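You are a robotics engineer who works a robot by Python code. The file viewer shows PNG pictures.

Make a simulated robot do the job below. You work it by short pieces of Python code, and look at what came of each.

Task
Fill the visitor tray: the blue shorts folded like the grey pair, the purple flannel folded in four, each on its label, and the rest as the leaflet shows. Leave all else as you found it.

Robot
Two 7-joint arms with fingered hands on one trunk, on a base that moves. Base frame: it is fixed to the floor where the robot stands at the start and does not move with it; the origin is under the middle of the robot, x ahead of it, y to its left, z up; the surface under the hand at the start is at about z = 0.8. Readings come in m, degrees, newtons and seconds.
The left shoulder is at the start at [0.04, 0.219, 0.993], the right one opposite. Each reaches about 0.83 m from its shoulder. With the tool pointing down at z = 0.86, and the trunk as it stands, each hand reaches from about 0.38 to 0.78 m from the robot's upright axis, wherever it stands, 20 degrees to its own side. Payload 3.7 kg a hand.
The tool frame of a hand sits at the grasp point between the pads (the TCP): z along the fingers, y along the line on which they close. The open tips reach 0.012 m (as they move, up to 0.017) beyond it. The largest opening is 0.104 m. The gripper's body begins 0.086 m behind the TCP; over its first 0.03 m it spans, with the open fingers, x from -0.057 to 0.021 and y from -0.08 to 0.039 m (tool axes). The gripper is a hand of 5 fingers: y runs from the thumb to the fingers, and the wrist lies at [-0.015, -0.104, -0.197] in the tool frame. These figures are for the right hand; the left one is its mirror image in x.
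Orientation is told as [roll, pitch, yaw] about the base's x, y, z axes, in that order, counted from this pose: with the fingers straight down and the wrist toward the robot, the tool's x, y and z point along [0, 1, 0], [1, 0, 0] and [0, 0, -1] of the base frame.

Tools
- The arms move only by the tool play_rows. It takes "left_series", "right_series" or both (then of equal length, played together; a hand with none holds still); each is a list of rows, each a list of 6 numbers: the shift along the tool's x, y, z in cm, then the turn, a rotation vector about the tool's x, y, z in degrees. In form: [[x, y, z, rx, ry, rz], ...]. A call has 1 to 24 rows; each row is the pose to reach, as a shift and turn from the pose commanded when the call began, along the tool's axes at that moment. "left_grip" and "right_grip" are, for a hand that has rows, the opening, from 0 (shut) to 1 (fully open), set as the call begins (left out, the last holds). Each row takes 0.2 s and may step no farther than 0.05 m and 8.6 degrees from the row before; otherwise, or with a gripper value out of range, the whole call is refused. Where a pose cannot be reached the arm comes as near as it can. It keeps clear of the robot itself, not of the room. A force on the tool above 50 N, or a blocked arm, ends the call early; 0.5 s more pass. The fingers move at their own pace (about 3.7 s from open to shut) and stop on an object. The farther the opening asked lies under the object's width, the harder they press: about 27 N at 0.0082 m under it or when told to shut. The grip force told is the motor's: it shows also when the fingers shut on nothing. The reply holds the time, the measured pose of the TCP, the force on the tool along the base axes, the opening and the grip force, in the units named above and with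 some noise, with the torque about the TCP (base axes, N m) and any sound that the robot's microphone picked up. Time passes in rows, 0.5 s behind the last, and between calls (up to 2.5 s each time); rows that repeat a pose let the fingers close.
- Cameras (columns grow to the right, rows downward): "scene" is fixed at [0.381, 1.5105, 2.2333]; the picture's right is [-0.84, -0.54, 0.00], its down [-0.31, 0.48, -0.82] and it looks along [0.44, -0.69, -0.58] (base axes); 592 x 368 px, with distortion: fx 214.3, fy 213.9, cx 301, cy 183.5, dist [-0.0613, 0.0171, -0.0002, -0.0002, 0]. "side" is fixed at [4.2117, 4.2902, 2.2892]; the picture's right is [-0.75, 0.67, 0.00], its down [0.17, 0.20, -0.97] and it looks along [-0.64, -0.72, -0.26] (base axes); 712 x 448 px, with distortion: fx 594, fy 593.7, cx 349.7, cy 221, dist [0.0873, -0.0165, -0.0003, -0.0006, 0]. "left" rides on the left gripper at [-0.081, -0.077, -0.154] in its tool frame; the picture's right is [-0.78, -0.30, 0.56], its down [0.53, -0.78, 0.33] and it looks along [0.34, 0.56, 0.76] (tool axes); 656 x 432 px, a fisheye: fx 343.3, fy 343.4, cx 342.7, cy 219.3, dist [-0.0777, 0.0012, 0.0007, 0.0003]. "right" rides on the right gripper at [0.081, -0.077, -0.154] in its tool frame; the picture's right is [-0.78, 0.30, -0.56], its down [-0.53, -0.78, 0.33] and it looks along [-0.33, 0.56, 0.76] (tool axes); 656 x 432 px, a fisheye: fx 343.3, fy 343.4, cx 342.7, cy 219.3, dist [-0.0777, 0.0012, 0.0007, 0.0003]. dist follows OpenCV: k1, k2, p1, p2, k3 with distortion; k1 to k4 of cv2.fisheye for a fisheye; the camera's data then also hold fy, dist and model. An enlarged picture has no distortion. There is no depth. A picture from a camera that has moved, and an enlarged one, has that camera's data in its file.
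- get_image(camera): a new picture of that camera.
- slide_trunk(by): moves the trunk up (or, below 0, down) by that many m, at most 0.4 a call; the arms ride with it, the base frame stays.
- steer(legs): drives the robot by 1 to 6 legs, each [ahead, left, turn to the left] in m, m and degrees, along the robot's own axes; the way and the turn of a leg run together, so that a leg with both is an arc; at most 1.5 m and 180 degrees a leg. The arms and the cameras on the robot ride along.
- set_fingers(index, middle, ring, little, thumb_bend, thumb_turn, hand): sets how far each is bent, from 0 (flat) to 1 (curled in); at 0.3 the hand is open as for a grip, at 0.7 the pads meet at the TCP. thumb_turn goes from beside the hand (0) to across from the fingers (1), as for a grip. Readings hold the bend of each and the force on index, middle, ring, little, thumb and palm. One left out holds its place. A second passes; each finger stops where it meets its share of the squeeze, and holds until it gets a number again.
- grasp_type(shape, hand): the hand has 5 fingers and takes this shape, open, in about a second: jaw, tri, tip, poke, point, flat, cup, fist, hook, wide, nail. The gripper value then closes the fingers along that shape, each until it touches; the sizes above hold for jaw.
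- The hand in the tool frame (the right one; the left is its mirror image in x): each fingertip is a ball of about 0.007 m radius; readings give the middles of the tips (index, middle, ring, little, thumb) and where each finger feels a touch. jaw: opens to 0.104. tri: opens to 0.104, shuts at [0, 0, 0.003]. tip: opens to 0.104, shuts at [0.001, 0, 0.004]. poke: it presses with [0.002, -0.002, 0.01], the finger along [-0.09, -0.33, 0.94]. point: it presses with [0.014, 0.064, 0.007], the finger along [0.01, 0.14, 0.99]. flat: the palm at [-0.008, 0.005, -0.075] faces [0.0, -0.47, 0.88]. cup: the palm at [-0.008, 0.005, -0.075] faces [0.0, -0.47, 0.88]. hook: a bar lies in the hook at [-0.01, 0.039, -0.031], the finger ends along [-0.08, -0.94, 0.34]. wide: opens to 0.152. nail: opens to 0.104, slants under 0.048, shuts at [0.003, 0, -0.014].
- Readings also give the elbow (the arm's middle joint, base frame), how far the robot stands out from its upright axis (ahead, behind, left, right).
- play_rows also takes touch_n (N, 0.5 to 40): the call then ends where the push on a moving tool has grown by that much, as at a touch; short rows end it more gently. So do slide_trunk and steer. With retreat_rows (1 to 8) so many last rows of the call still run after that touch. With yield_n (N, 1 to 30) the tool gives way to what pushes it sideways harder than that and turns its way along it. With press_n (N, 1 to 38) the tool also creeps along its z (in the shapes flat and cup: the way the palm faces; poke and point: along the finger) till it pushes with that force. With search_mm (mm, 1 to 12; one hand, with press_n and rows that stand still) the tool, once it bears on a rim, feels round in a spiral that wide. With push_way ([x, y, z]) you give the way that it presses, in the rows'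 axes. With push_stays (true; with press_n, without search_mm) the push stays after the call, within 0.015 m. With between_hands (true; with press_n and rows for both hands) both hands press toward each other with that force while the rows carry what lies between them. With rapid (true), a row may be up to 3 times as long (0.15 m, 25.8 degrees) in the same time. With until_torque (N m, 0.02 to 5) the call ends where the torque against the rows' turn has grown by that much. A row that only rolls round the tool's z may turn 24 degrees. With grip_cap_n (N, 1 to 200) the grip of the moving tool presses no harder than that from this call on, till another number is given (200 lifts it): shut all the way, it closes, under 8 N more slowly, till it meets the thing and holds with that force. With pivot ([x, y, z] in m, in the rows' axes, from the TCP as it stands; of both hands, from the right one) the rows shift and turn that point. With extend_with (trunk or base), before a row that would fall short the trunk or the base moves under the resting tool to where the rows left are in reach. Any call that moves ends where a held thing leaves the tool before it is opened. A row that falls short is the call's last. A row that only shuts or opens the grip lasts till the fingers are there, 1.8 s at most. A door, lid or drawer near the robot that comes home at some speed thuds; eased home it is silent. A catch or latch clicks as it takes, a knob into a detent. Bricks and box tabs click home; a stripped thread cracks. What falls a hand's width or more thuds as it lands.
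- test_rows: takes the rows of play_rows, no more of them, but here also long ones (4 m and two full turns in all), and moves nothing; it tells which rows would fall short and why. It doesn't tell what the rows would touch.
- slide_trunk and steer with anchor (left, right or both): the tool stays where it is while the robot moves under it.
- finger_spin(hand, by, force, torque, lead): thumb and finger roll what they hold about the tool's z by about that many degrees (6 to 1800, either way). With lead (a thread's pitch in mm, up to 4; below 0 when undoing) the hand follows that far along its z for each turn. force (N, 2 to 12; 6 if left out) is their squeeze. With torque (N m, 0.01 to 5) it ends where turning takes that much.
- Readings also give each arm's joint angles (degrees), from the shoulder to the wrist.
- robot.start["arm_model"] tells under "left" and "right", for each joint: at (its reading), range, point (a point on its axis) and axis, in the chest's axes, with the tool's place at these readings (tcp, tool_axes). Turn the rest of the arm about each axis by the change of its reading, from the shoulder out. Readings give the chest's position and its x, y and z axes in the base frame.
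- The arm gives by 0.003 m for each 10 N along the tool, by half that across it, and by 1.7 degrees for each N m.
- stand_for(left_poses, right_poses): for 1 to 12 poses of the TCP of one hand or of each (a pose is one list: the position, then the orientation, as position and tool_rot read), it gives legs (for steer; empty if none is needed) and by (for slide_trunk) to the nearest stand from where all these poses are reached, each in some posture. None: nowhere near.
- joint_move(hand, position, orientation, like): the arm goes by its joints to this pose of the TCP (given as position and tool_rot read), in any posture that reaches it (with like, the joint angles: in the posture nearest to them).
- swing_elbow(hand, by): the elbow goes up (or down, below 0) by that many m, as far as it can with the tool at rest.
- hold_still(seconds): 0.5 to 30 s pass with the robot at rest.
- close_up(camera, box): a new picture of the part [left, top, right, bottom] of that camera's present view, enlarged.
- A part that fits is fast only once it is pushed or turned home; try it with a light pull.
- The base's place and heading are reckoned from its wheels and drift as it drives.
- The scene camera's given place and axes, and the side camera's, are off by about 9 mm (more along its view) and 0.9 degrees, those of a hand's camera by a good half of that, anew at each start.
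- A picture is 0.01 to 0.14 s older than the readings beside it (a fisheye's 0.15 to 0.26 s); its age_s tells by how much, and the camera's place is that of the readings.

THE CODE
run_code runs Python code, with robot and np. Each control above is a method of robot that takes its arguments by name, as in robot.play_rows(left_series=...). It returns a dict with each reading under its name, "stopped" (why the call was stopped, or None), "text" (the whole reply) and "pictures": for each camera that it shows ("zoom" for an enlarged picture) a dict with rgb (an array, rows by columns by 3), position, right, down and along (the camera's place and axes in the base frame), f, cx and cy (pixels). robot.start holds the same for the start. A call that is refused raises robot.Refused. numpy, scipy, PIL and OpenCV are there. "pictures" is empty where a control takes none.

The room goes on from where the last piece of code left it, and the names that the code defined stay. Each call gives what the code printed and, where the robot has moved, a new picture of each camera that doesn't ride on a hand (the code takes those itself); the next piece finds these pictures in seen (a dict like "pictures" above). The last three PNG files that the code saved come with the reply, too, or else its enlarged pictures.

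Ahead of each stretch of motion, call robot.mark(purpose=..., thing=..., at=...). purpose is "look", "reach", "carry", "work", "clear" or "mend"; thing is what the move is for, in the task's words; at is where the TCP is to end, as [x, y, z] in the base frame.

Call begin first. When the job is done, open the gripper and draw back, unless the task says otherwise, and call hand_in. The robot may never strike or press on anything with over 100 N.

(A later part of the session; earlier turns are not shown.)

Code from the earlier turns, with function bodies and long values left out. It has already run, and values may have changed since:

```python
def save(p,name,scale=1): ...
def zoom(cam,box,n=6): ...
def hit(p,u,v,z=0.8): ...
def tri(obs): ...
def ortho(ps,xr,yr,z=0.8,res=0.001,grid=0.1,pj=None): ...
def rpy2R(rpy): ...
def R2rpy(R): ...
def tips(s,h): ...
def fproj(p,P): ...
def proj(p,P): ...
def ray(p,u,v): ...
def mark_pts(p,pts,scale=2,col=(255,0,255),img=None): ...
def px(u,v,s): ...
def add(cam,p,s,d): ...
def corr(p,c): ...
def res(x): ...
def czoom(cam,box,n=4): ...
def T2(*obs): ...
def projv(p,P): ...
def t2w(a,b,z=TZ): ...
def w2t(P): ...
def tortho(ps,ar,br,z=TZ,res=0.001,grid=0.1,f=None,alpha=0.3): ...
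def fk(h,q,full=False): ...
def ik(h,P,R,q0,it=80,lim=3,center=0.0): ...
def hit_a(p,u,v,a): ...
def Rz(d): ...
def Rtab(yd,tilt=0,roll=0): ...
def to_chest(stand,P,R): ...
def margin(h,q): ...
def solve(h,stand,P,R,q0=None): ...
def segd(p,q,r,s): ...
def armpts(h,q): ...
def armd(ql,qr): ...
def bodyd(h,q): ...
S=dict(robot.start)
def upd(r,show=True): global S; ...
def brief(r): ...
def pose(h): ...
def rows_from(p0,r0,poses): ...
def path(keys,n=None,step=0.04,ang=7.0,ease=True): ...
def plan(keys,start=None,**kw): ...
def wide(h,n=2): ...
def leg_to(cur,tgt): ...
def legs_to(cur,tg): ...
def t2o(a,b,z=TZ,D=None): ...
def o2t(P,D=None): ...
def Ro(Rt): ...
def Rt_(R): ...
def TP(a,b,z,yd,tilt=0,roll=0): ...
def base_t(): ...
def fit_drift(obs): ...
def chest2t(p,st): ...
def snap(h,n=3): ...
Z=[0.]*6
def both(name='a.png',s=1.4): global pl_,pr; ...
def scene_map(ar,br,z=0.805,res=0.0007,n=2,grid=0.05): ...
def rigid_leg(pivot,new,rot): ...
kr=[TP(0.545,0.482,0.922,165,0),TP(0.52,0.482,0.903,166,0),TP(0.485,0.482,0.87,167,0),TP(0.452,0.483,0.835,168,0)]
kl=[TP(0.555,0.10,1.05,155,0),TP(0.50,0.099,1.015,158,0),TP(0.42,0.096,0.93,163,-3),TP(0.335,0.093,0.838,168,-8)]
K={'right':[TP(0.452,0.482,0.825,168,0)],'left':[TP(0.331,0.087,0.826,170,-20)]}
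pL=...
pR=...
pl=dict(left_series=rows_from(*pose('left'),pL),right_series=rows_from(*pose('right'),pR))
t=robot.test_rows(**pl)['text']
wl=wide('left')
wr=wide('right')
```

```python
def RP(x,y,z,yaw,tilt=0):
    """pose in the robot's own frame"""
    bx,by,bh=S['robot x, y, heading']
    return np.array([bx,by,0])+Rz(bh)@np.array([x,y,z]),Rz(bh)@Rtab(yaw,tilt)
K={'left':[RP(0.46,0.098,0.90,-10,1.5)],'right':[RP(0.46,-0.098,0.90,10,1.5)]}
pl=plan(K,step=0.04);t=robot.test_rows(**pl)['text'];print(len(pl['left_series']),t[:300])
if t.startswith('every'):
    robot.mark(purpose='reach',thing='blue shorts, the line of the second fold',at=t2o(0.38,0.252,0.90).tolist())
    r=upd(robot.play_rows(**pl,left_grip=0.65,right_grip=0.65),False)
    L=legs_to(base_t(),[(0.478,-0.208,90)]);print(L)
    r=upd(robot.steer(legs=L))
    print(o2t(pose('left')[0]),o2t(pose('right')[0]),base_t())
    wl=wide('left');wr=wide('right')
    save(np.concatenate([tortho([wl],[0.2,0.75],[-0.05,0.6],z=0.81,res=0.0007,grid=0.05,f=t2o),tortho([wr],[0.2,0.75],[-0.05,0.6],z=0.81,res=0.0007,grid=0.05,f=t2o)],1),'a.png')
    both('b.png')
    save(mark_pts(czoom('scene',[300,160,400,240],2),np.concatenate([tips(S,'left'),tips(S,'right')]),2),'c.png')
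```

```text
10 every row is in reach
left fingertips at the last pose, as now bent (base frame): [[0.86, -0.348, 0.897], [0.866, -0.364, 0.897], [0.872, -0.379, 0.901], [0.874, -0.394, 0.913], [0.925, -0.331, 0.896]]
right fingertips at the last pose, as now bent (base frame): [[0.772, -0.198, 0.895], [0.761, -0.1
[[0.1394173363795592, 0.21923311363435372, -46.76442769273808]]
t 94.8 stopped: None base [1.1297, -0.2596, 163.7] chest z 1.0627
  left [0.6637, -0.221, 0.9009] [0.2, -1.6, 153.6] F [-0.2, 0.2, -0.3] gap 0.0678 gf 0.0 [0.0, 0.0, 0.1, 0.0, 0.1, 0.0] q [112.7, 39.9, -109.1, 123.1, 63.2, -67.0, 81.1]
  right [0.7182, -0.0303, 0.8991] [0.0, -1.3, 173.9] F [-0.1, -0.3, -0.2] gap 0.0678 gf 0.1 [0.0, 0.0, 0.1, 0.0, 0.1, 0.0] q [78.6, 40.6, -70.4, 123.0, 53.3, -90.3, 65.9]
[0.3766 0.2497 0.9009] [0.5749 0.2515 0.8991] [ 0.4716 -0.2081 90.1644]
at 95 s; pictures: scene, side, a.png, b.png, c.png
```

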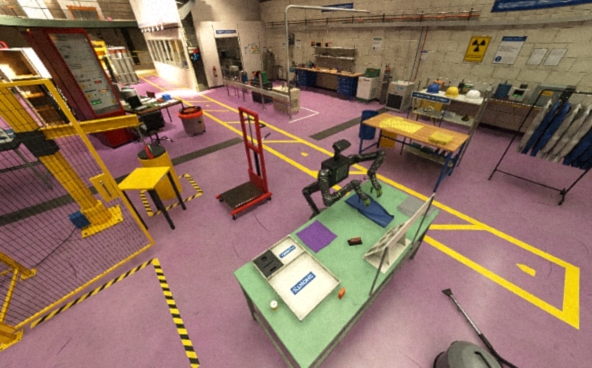

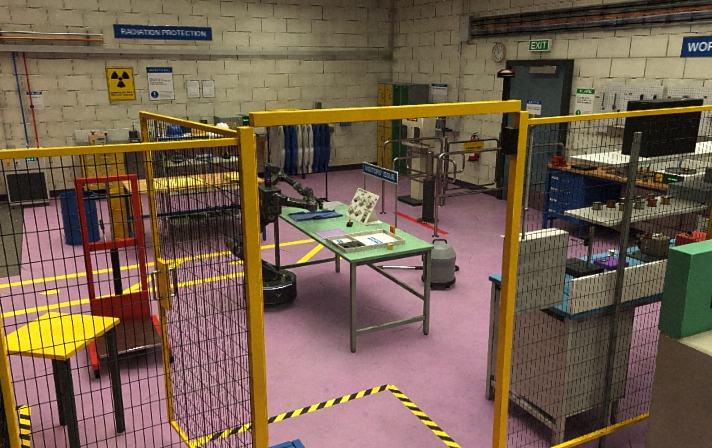

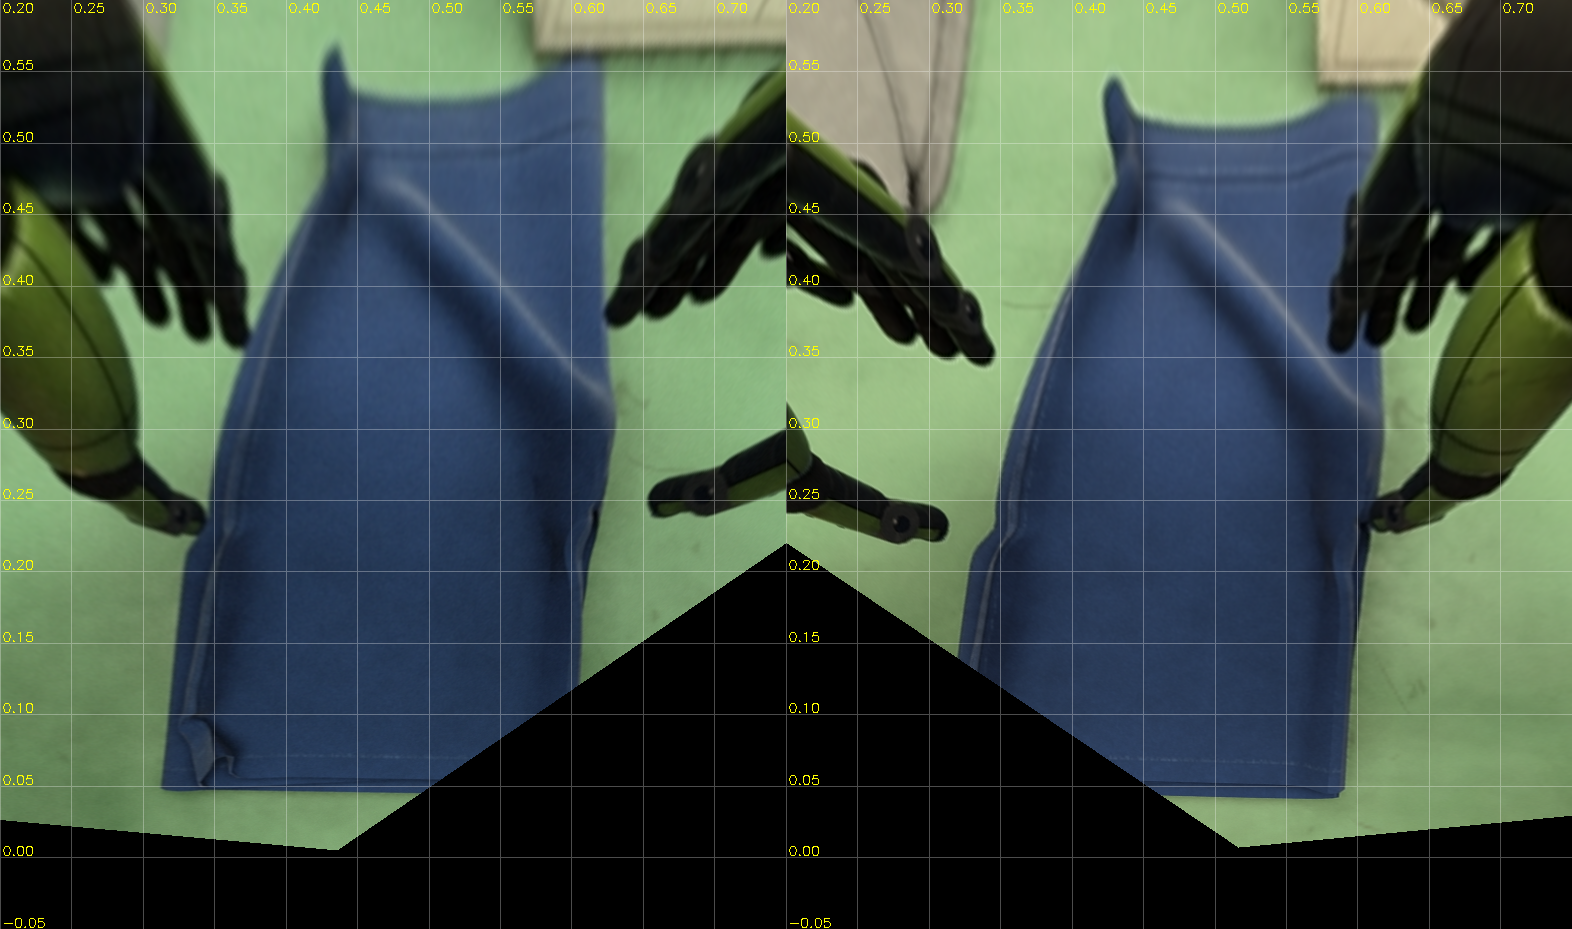

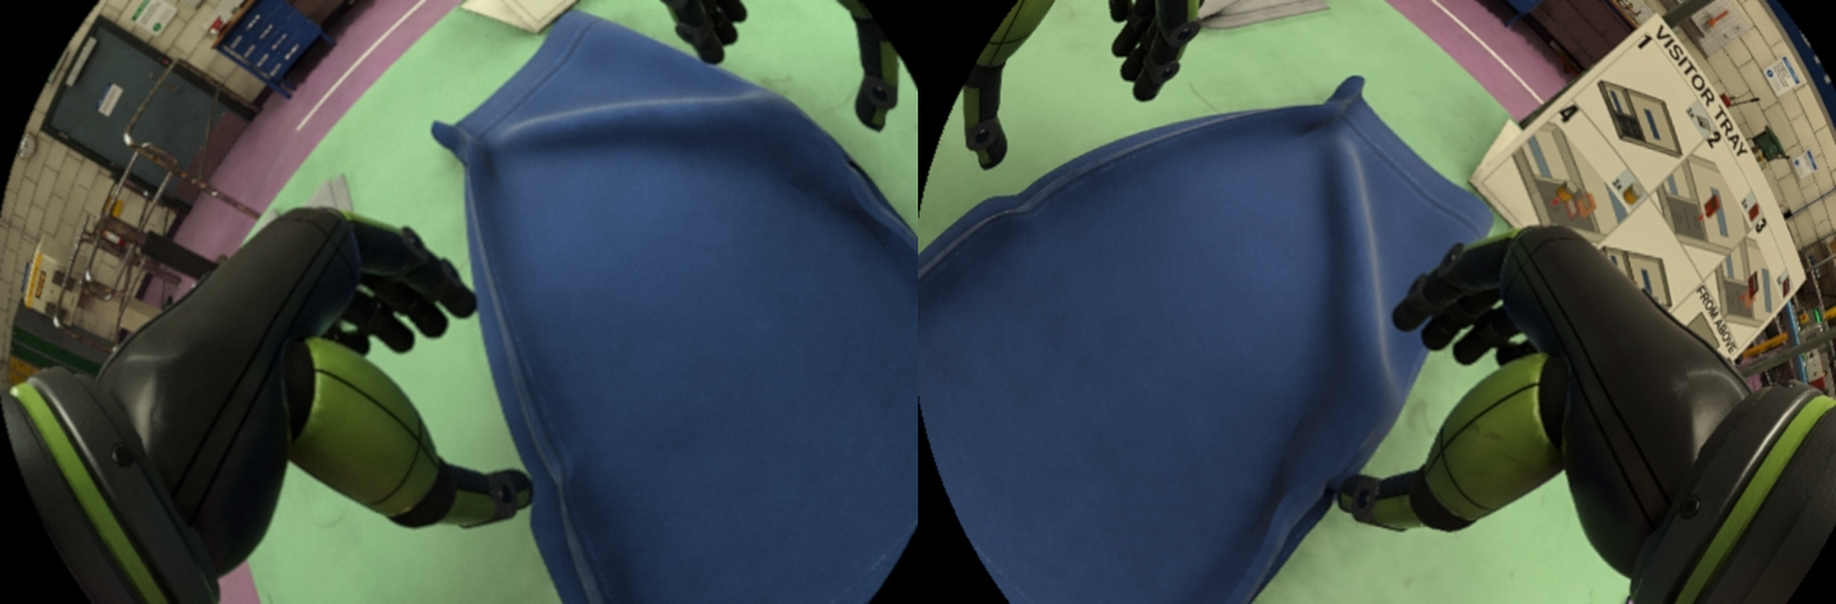

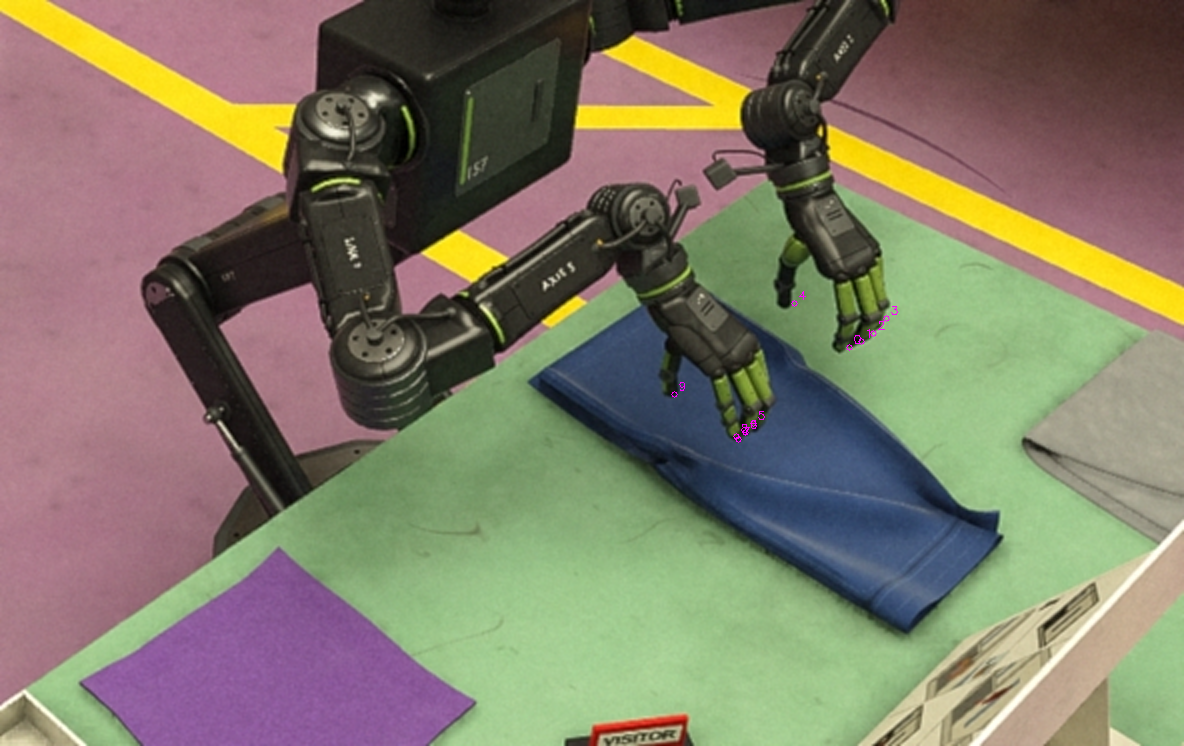

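```python
K={'left':[TP(0.385,0.250,0.820,77,1.5)],'right':[TP(0.572,0.248,0.819,103,1.5)]}
pl=plan(K,step=0.025);t=robot.test_rows(**pl)['text'];print(len(pl['left_series']),t[:100])
if t.startswith('every'):
    robot.mark(purpose='reach',thing='blue shorts, the line of the second fold',at=t2o(0.385,0.25,0.813).tolist())
    r=upd(robot.play_rows(**pl),False)
    r=upd(robot.play_rows(left_series=[Z]*4,right_series=[Z]*4,press_n=12))
    for h in('left','right'): print(o2t(tips(S,h)),S[h+'_torque'])
    both()
```

```text
5 every row is in reach
left fingertips at the last pose, as now bent (base frame): [[0.633, -0.187, 0
t 98.2 stopped: None base [1.1297, -0.2597, 163.7] chest z 1.0632
  left [0.6652, -0.2115, 0.8163] [-0.1, -1.4, 150.7] F [0.0, -0.6, 12.2] gap 0.0686 gf 7.6 [0.1, 0.1, 0.1, 0.0, 0.0, 0.0] q [101.3, 37.5, -113.9, 121.1, 48.1, -62.0, 85.8]
  right [0.7206, -0.0354, 0.8143] [-0.2, -1.5, 176.4] F [0.9, -0.1, 10.3] gap 0.0491 gf 1.8 [0.1, 0.1, 0.0, 0.0, 0.0, 0.0] q [68.1, 41.8, -76.2, 122.6, 40.8, -81.4, 65.5]
   ["left joints allow a turn about the tool's z of: [40.0, -110.0]", "right joints allow a turn about the tool's z of: [110.0, -220.0]"]
[[0.4013 0.2888 0.8134]
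 [0.3843 0.2938 0.8131]
 [0.3683 0.2958 0.8178]
 [0.3535 0.3    0.8297]
 [0.3752 0.2099 0.8126]] [-0.22, -0.36, 0.01]
[[0.5575 0.2768 0.8105]
 [0.5743 0.2816 0.8101]
 [0.5927 0.2797 0.815 ]
 [0.6048 0.2854 0.8269]
 [0.5783 0.2162 0.8099]] [-0.01, -0.37, 0.01]
at 99 s; pictures: scene, side, a.png
```

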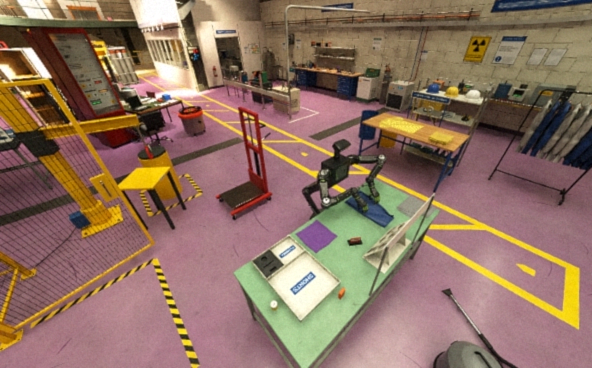

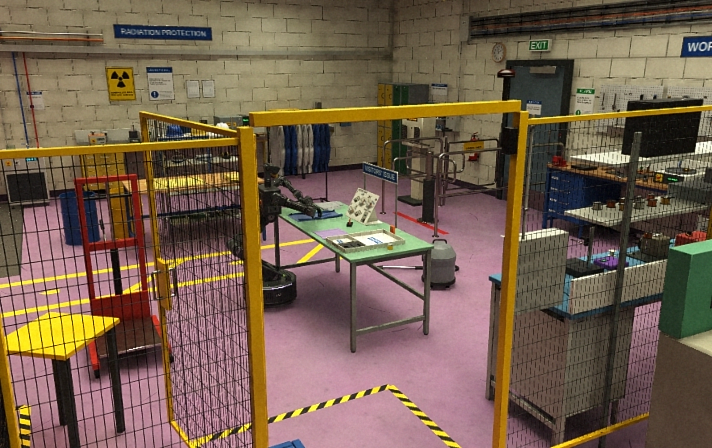

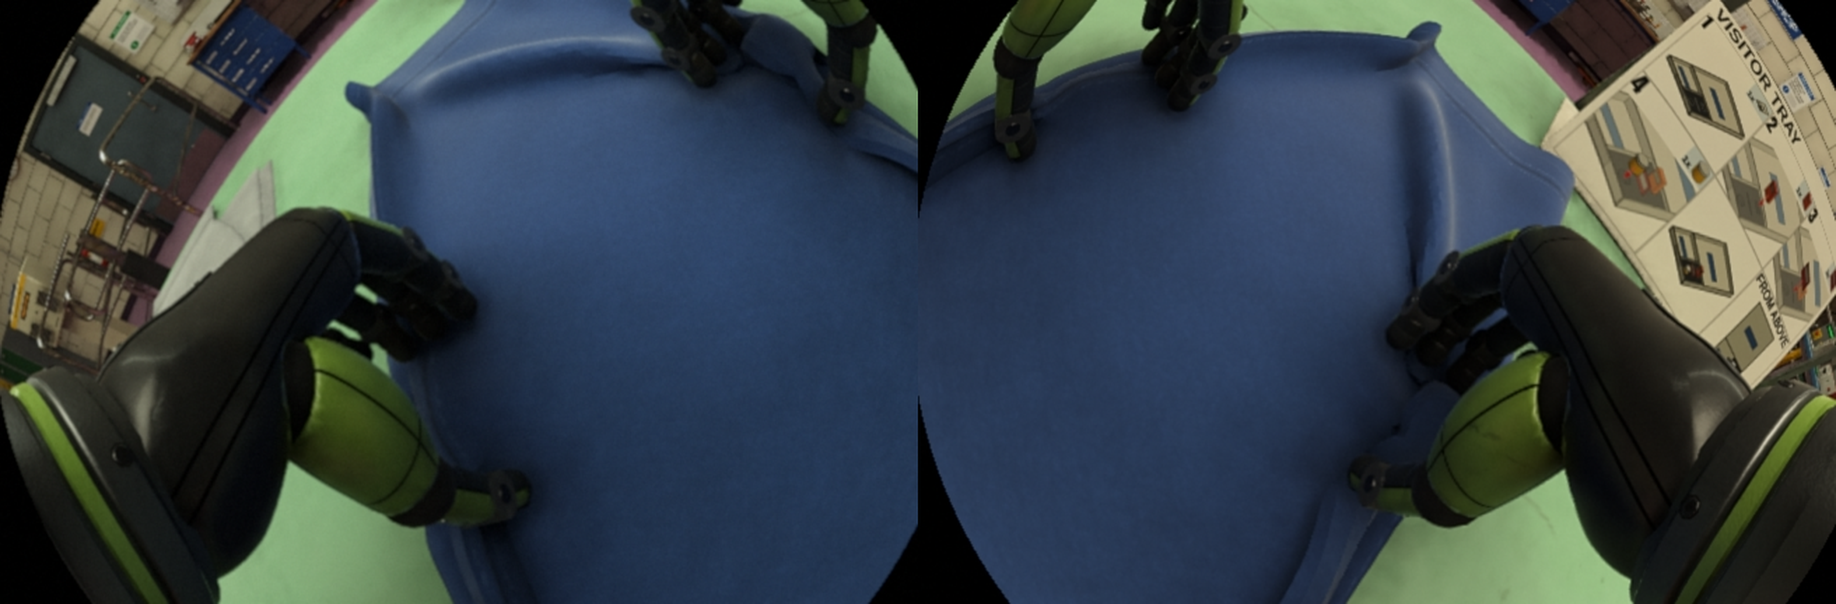

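```python
robot.mark(purpose='work',thing='blue shorts: pinch along the second fold',at=S['left_position'])
r=upd(robot.play_rows(left_series=[[0,0,0.02,0.8,0,0]]*1,right_series=[[0,0,0.02,0.8,0,0]]*1,press_n=12,left_grip=0,right_grip=0))
for h in('left','right'): print(S[h+'_fingertips'],S[h+'_torque'])
both()
save(czoom('side',[287,200,340,226],2),'b.png',2)
```

```text
t 99.2 stopped: None base [1.1296, -0.2597, 163.6] chest z 1.063
  left [0.6632, -0.2096, 0.814] [0.0, -1.3, 150.6] F [-0.9, 3.2, 7.6] gap 0.0321 gf 27.3 [0.1, 0.0, 0.0, 0.1, 0.1, 0.0] q [101.1, 37.2, -113.9, 120.8, 48.0, -61.9, 85.7]
  right [0.7182, -0.0343, 0.8112] [-0.1, -0.9, 176.4] F [-1.1, -0.9, 6.8] gap 0.0294 gf 27.1 [0.0, 0.0, 0.0, 0.0, 0.0, 0.0] q [68.0, 41.6, -76.2, 122.0, 41.1, -81.2, 65.3]
   ["left joints allow a turn about the tool's z of: [40.0, -110.0]", "right joints allow a turn about the tool's z of: [110.0, -220.0]"]
[[-0.0064, 0.0194, 0.0027], [0.0113, 0.0212, 0.0002], [0.0275, 0.0266, 0.0013], [0.0429, 0.0272, -0.0126], [-0.0017, -0.0006, -0.0044]] [0.08, 0.08, -0.03]
[[0.0052, 0.0167, 0.0019], [-0.0106, 0.0223, 0.0019], [-0.0266, 0.0228, -0.0004], [-0.0429, 0.0244, -0.0125], [0.0015, -0.0033, -0.0045]] [0.05, 0.06, 0.04]
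at 101 s; pictures: scene, side, a.png, b.png
```

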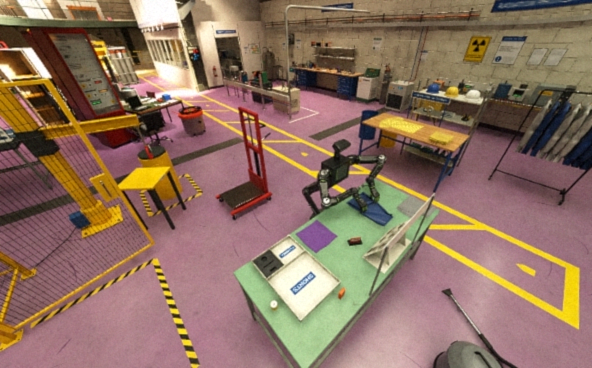

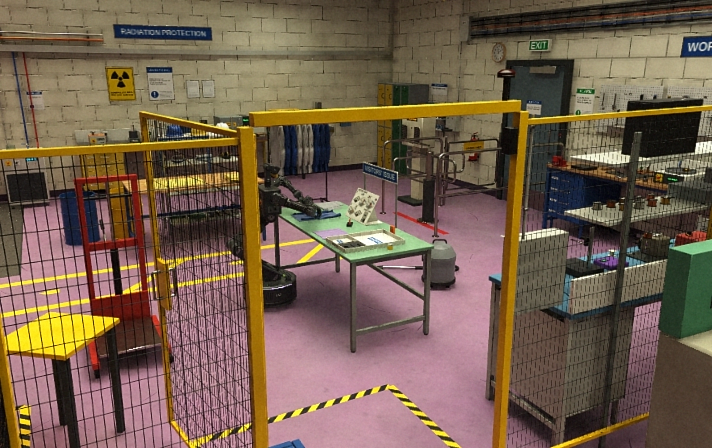

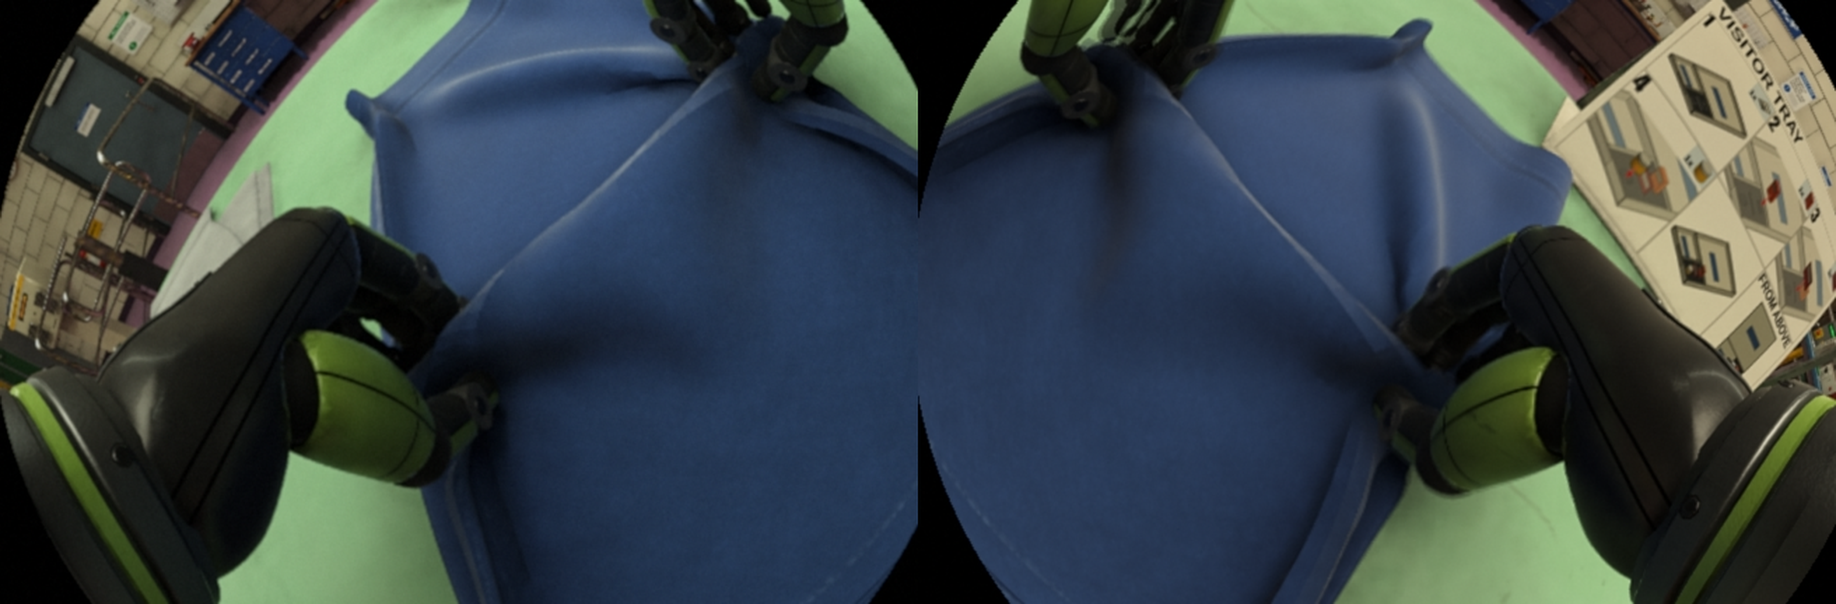

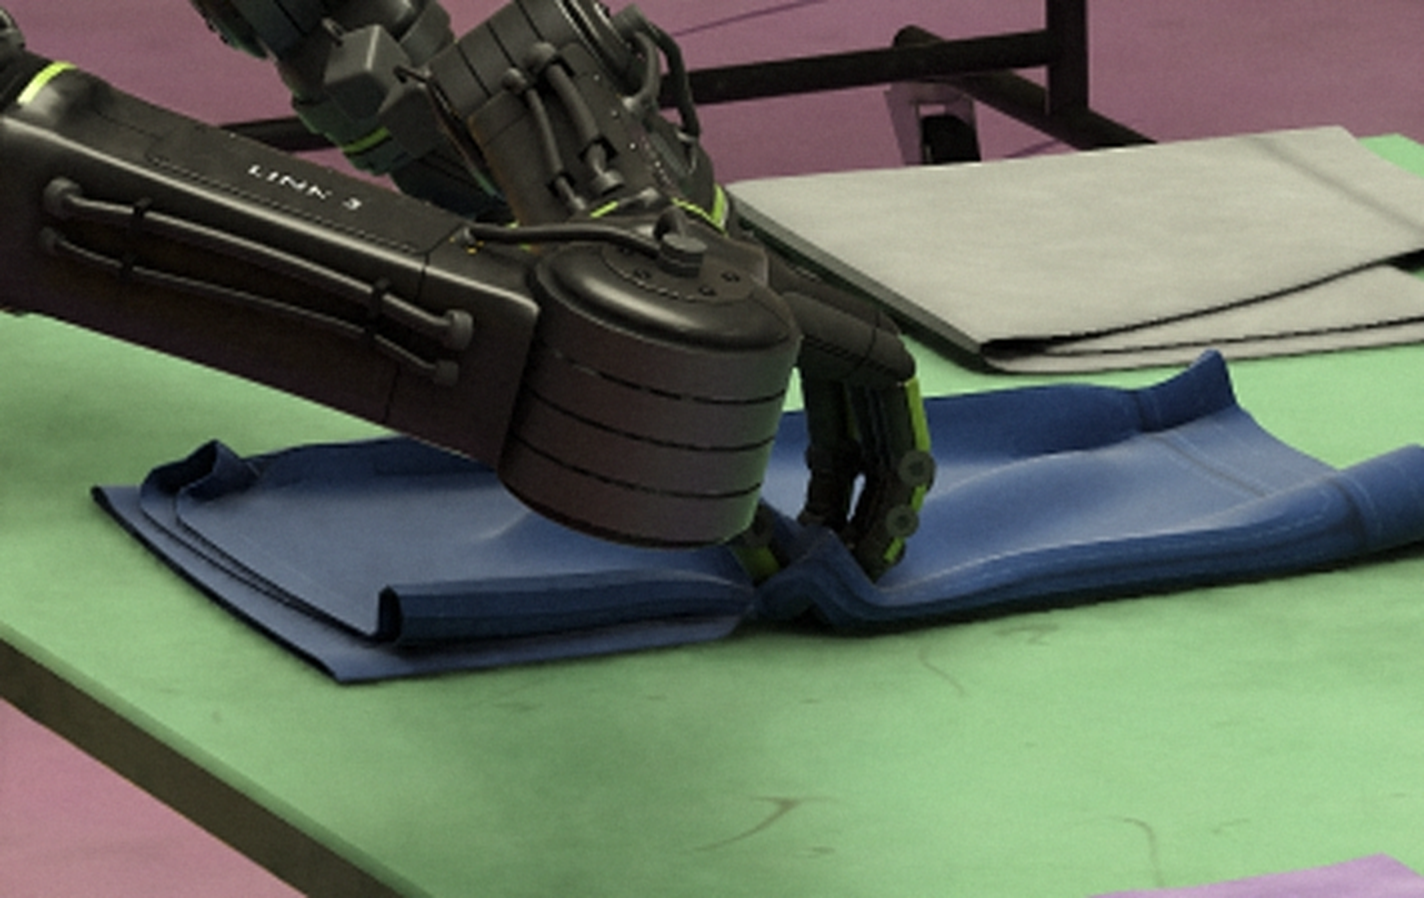

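```python
K={'left':[TP(0.385,0.252,0.86,77,1),TP(0.383,0.252,0.93,78,1)],'right':[TP(0.573,0.250,0.858,103,1),TP(0.574,0.250,0.928,102,1)]}
pl=plan(K,step=0.016);t=robot.test_rows(**pl)['text'];print(len(pl['left_series']),t[:100])
robot.mark(purpose='work',thing='blue shorts: lift by the fold line so the halves fall together',at=t2o(0.383,0.252,0.93).tolist())
r=upd(robot.play_rows(**pl))
for h in('left','right'): print(S[h+'_fingertips'])
both()
save(czoom('side',[283,190,345,226],2),'b.png',2)
save(czoom('scene',[315,175,400,240],2),'c.png',2)
```

```text
9 every row is in reach
left fingertips at the last pose, as now bent (base frame): [[0.653, -0.204, 0
t 102.9 stopped: None base [1.1296, -0.2597, 163.7] chest z 1.0629
  left [0.6642, -0.2156, 0.9253] [0.0, -0.3, 151.1] F [0.7, 2.3, -1.4] gap 0.0062 gf 27.1 [0.0, 0.0, 0.1, 0.0, 0.1, 0.0] q [114.7, 39.7, -106.3, 120.8, 69.9, -67.1, 74.9]
  right [0.7201, -0.0324, 0.9249] [0.2, -0.7, 176.1] F [-1.0, -2.8, -0.7] gap 0.0041 gf 27.0 [0.1, 0.1, 0.1, 0.0, 0.0, 0.1] q [80.7, 40.3, -67.1, 122.4, 58.2, -91.9, 62.7]
   ["left joints allow a turn about the tool's z of: [210.0, -140.0]", "right joints allow a turn about the tool's z of: [140.0, -210.0]"]
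[[0.0005, 0.0148, 0.005], [0.0121, 0.0095, 0.0044], [0.0271, 0.0051, 0.0], [0.0424, 0.0057, -0.0119], [-0.0043, -0.0021, 0.0]]
[[0.0083, 0.0137, 0.0048], [-0.0117, 0.0109, 0.0049], [-0.0273, 0.0043, -0.0007], [-0.043, 0.0056, -0.0121], [0.0052, -0.0029, 0.0005]]
at 103 s; pictures: scene, side, a.png, b.png, c.png
```

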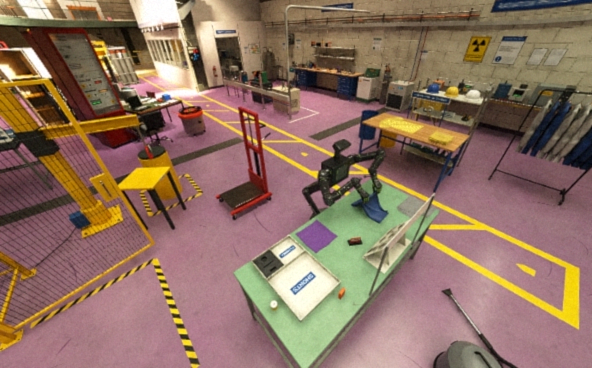

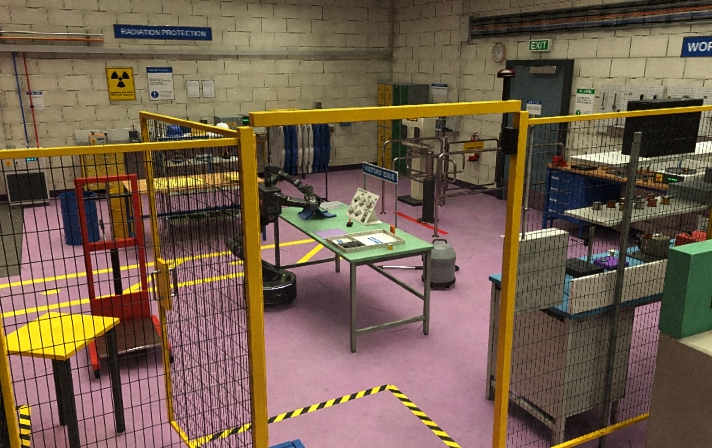

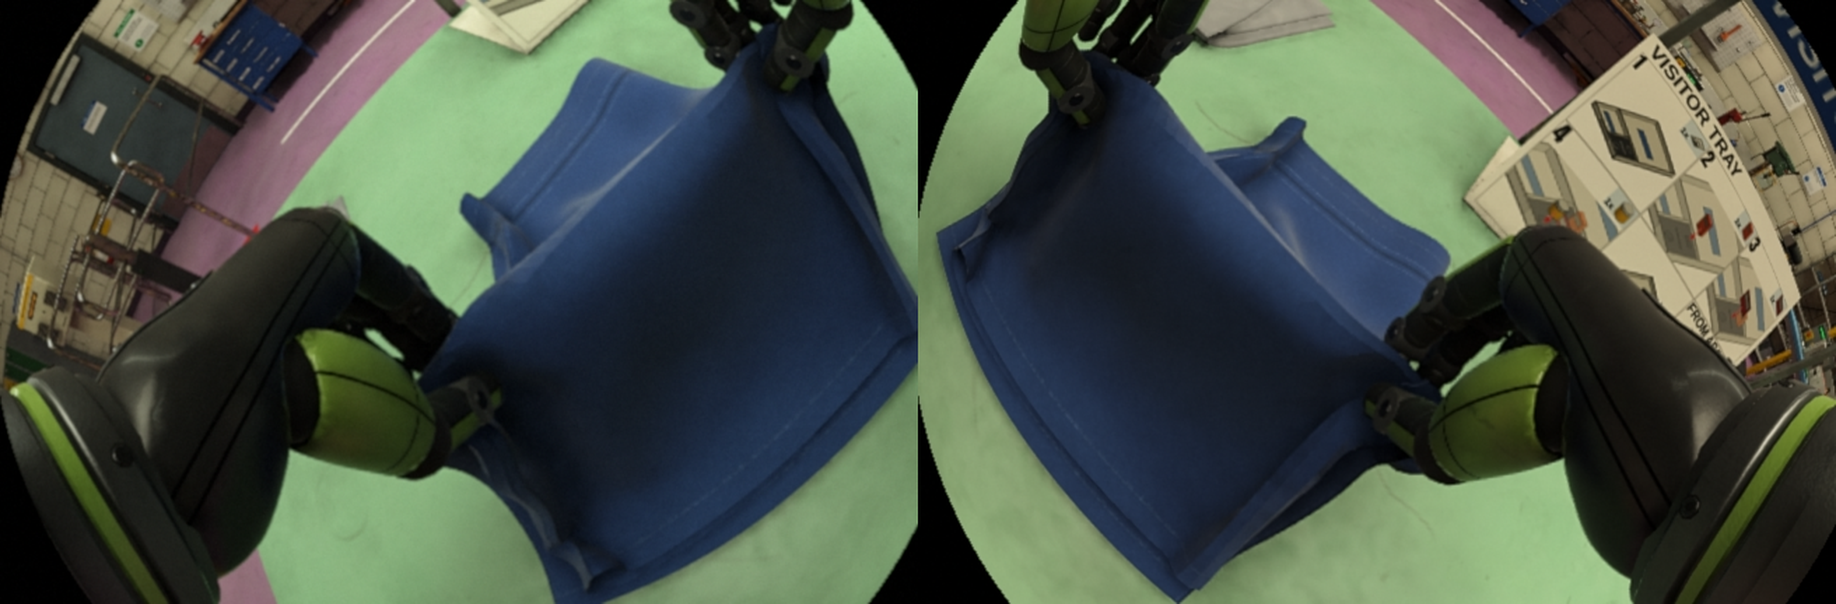

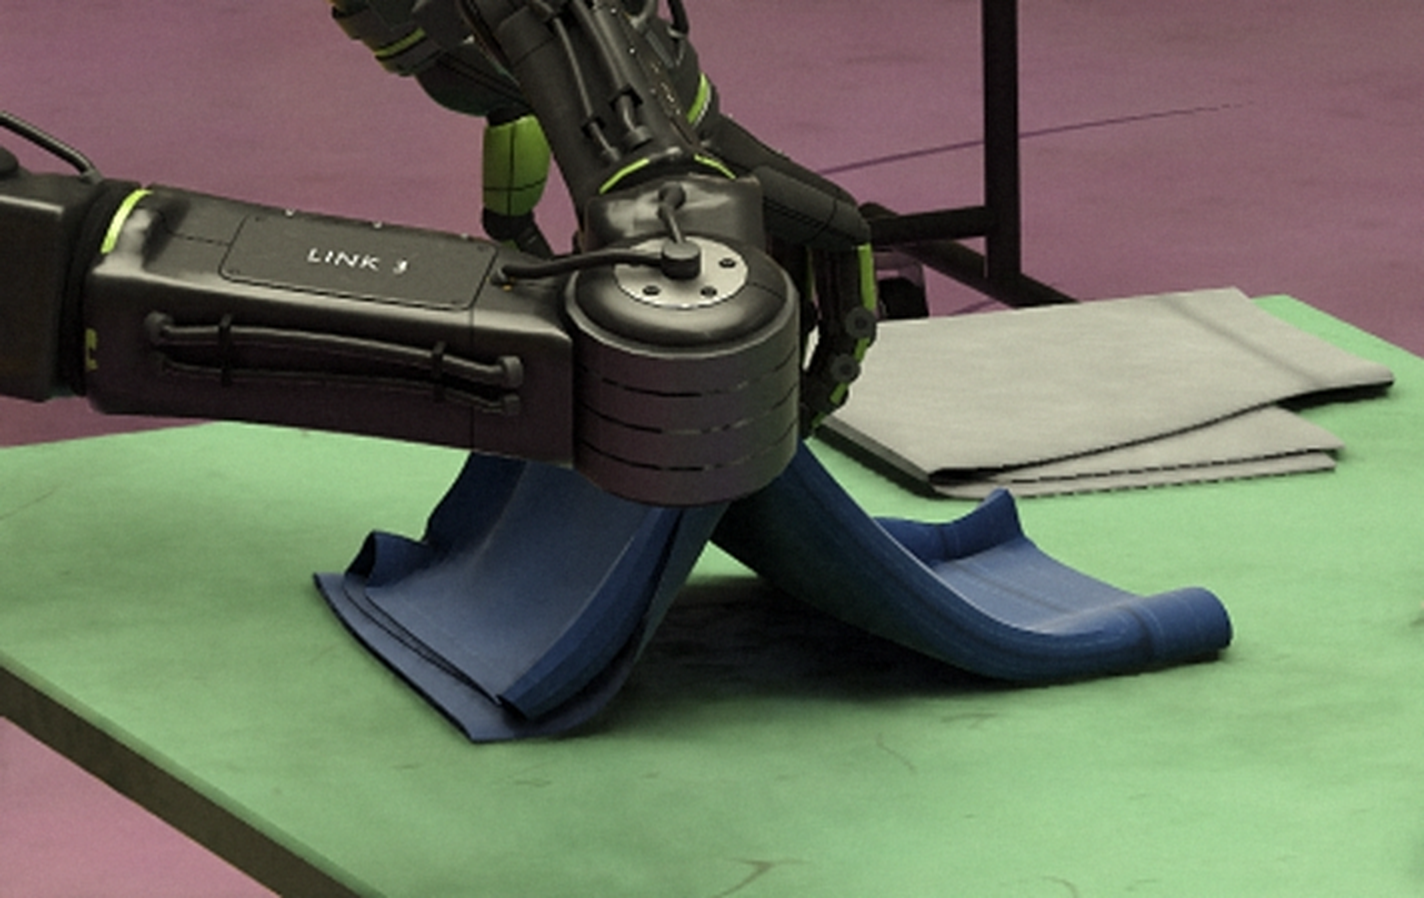

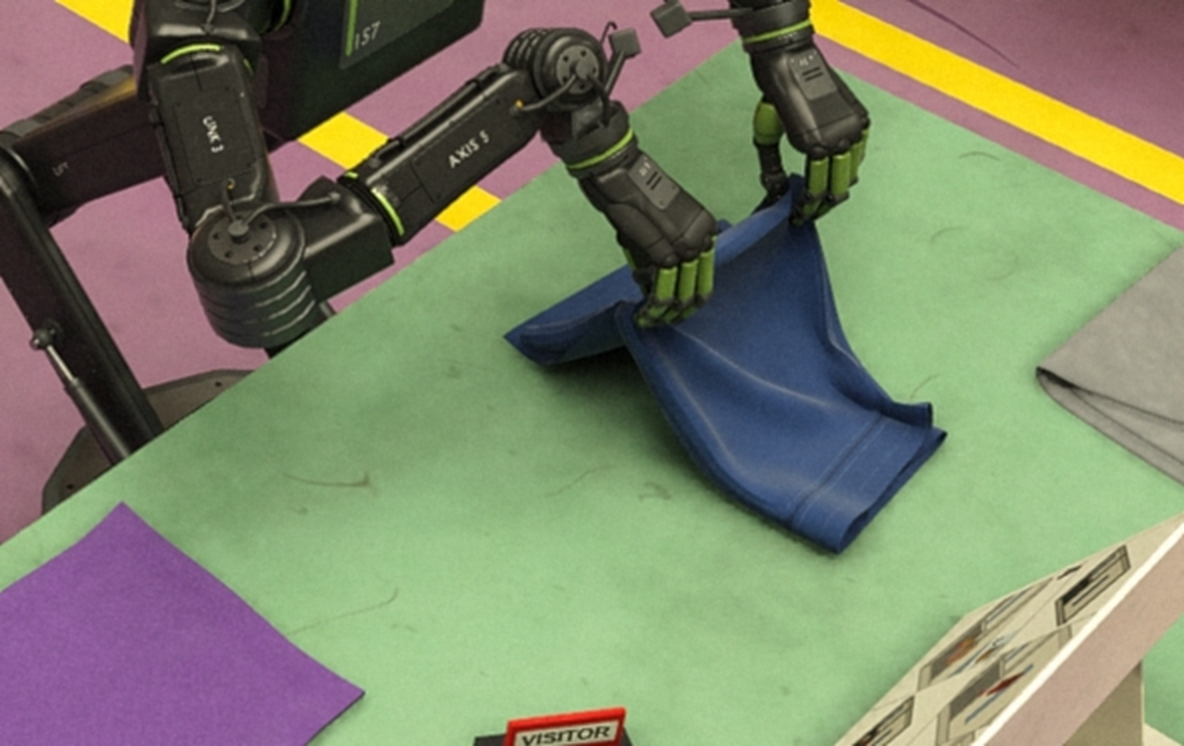

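```python
K={'left':[TP(0.385,0.258,1.03,78,3),TP(0.385,0.275,1.135,78,10)],'right':[TP(0.572,0.256,1.03,102,3),TP(0.572,0.273,1.135,102,10)]}
pl=plan(K,step=0.025);t=robot.test_rows(**pl)['text'];print(len(pl['left_series']),t[:200])
if t.startswith('every'):
    robot.mark(purpose='carry',thing='blue shorts, to the SHORTS label',at=t2o(0.385,0.275,1.135).tolist())
    r=upd(robot.play_rows(**pl))
    both()
    save(czoom('side',[275,170,355,226],2),'b.png',2)
    save(czoom('scene',[315,160,400,240],2),'c.png',2)
```

```text
10 every row is in reach
left fingertips at the last pose, as now bent (base frame): [[0.628, -0.2, 1.133], [0.627, -0.213, 1.133], [0.625, -0.229, 1.136], [0.619, -0.243, 1.148], [0.646, -0.205, 1.135]]
t 105.6 stopped: None base [1.1296, -0.2597, 163.7] chest z 1.0625
  left [0.6415, -0.2072, 1.1355] [-0.2, -9.9, 152.0] F [0.4, 0.5, -1.8] gap 0.0059 gf 27.3 [0.1, 0.0, 0.0, 0.0, 0.1, 0.1] q [132.0, 36.8, -94.2, 103.6, 88.4, -76.2, 58.6]
  right [0.6975, -0.0269, 1.1353] [-0.3, -10.2, 175.4] F [-0.6, -0.9, -1.3] gap 0.0035 gf 26.7 [0.0, 0.1, 0.0, 0.1, 0.1, 0.0] q [103.7, 32.3, -56.5, 105.2, 69.9, -102.2, 53.6]
   ["left joints allow a turn about the tool's z of: [130.0, -130.0]", "right joints allow a turn about the tool's z of: [130.0, -130.0]"]
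at 108 s; pictures: scene, side, a.png, b.png, c.png
```

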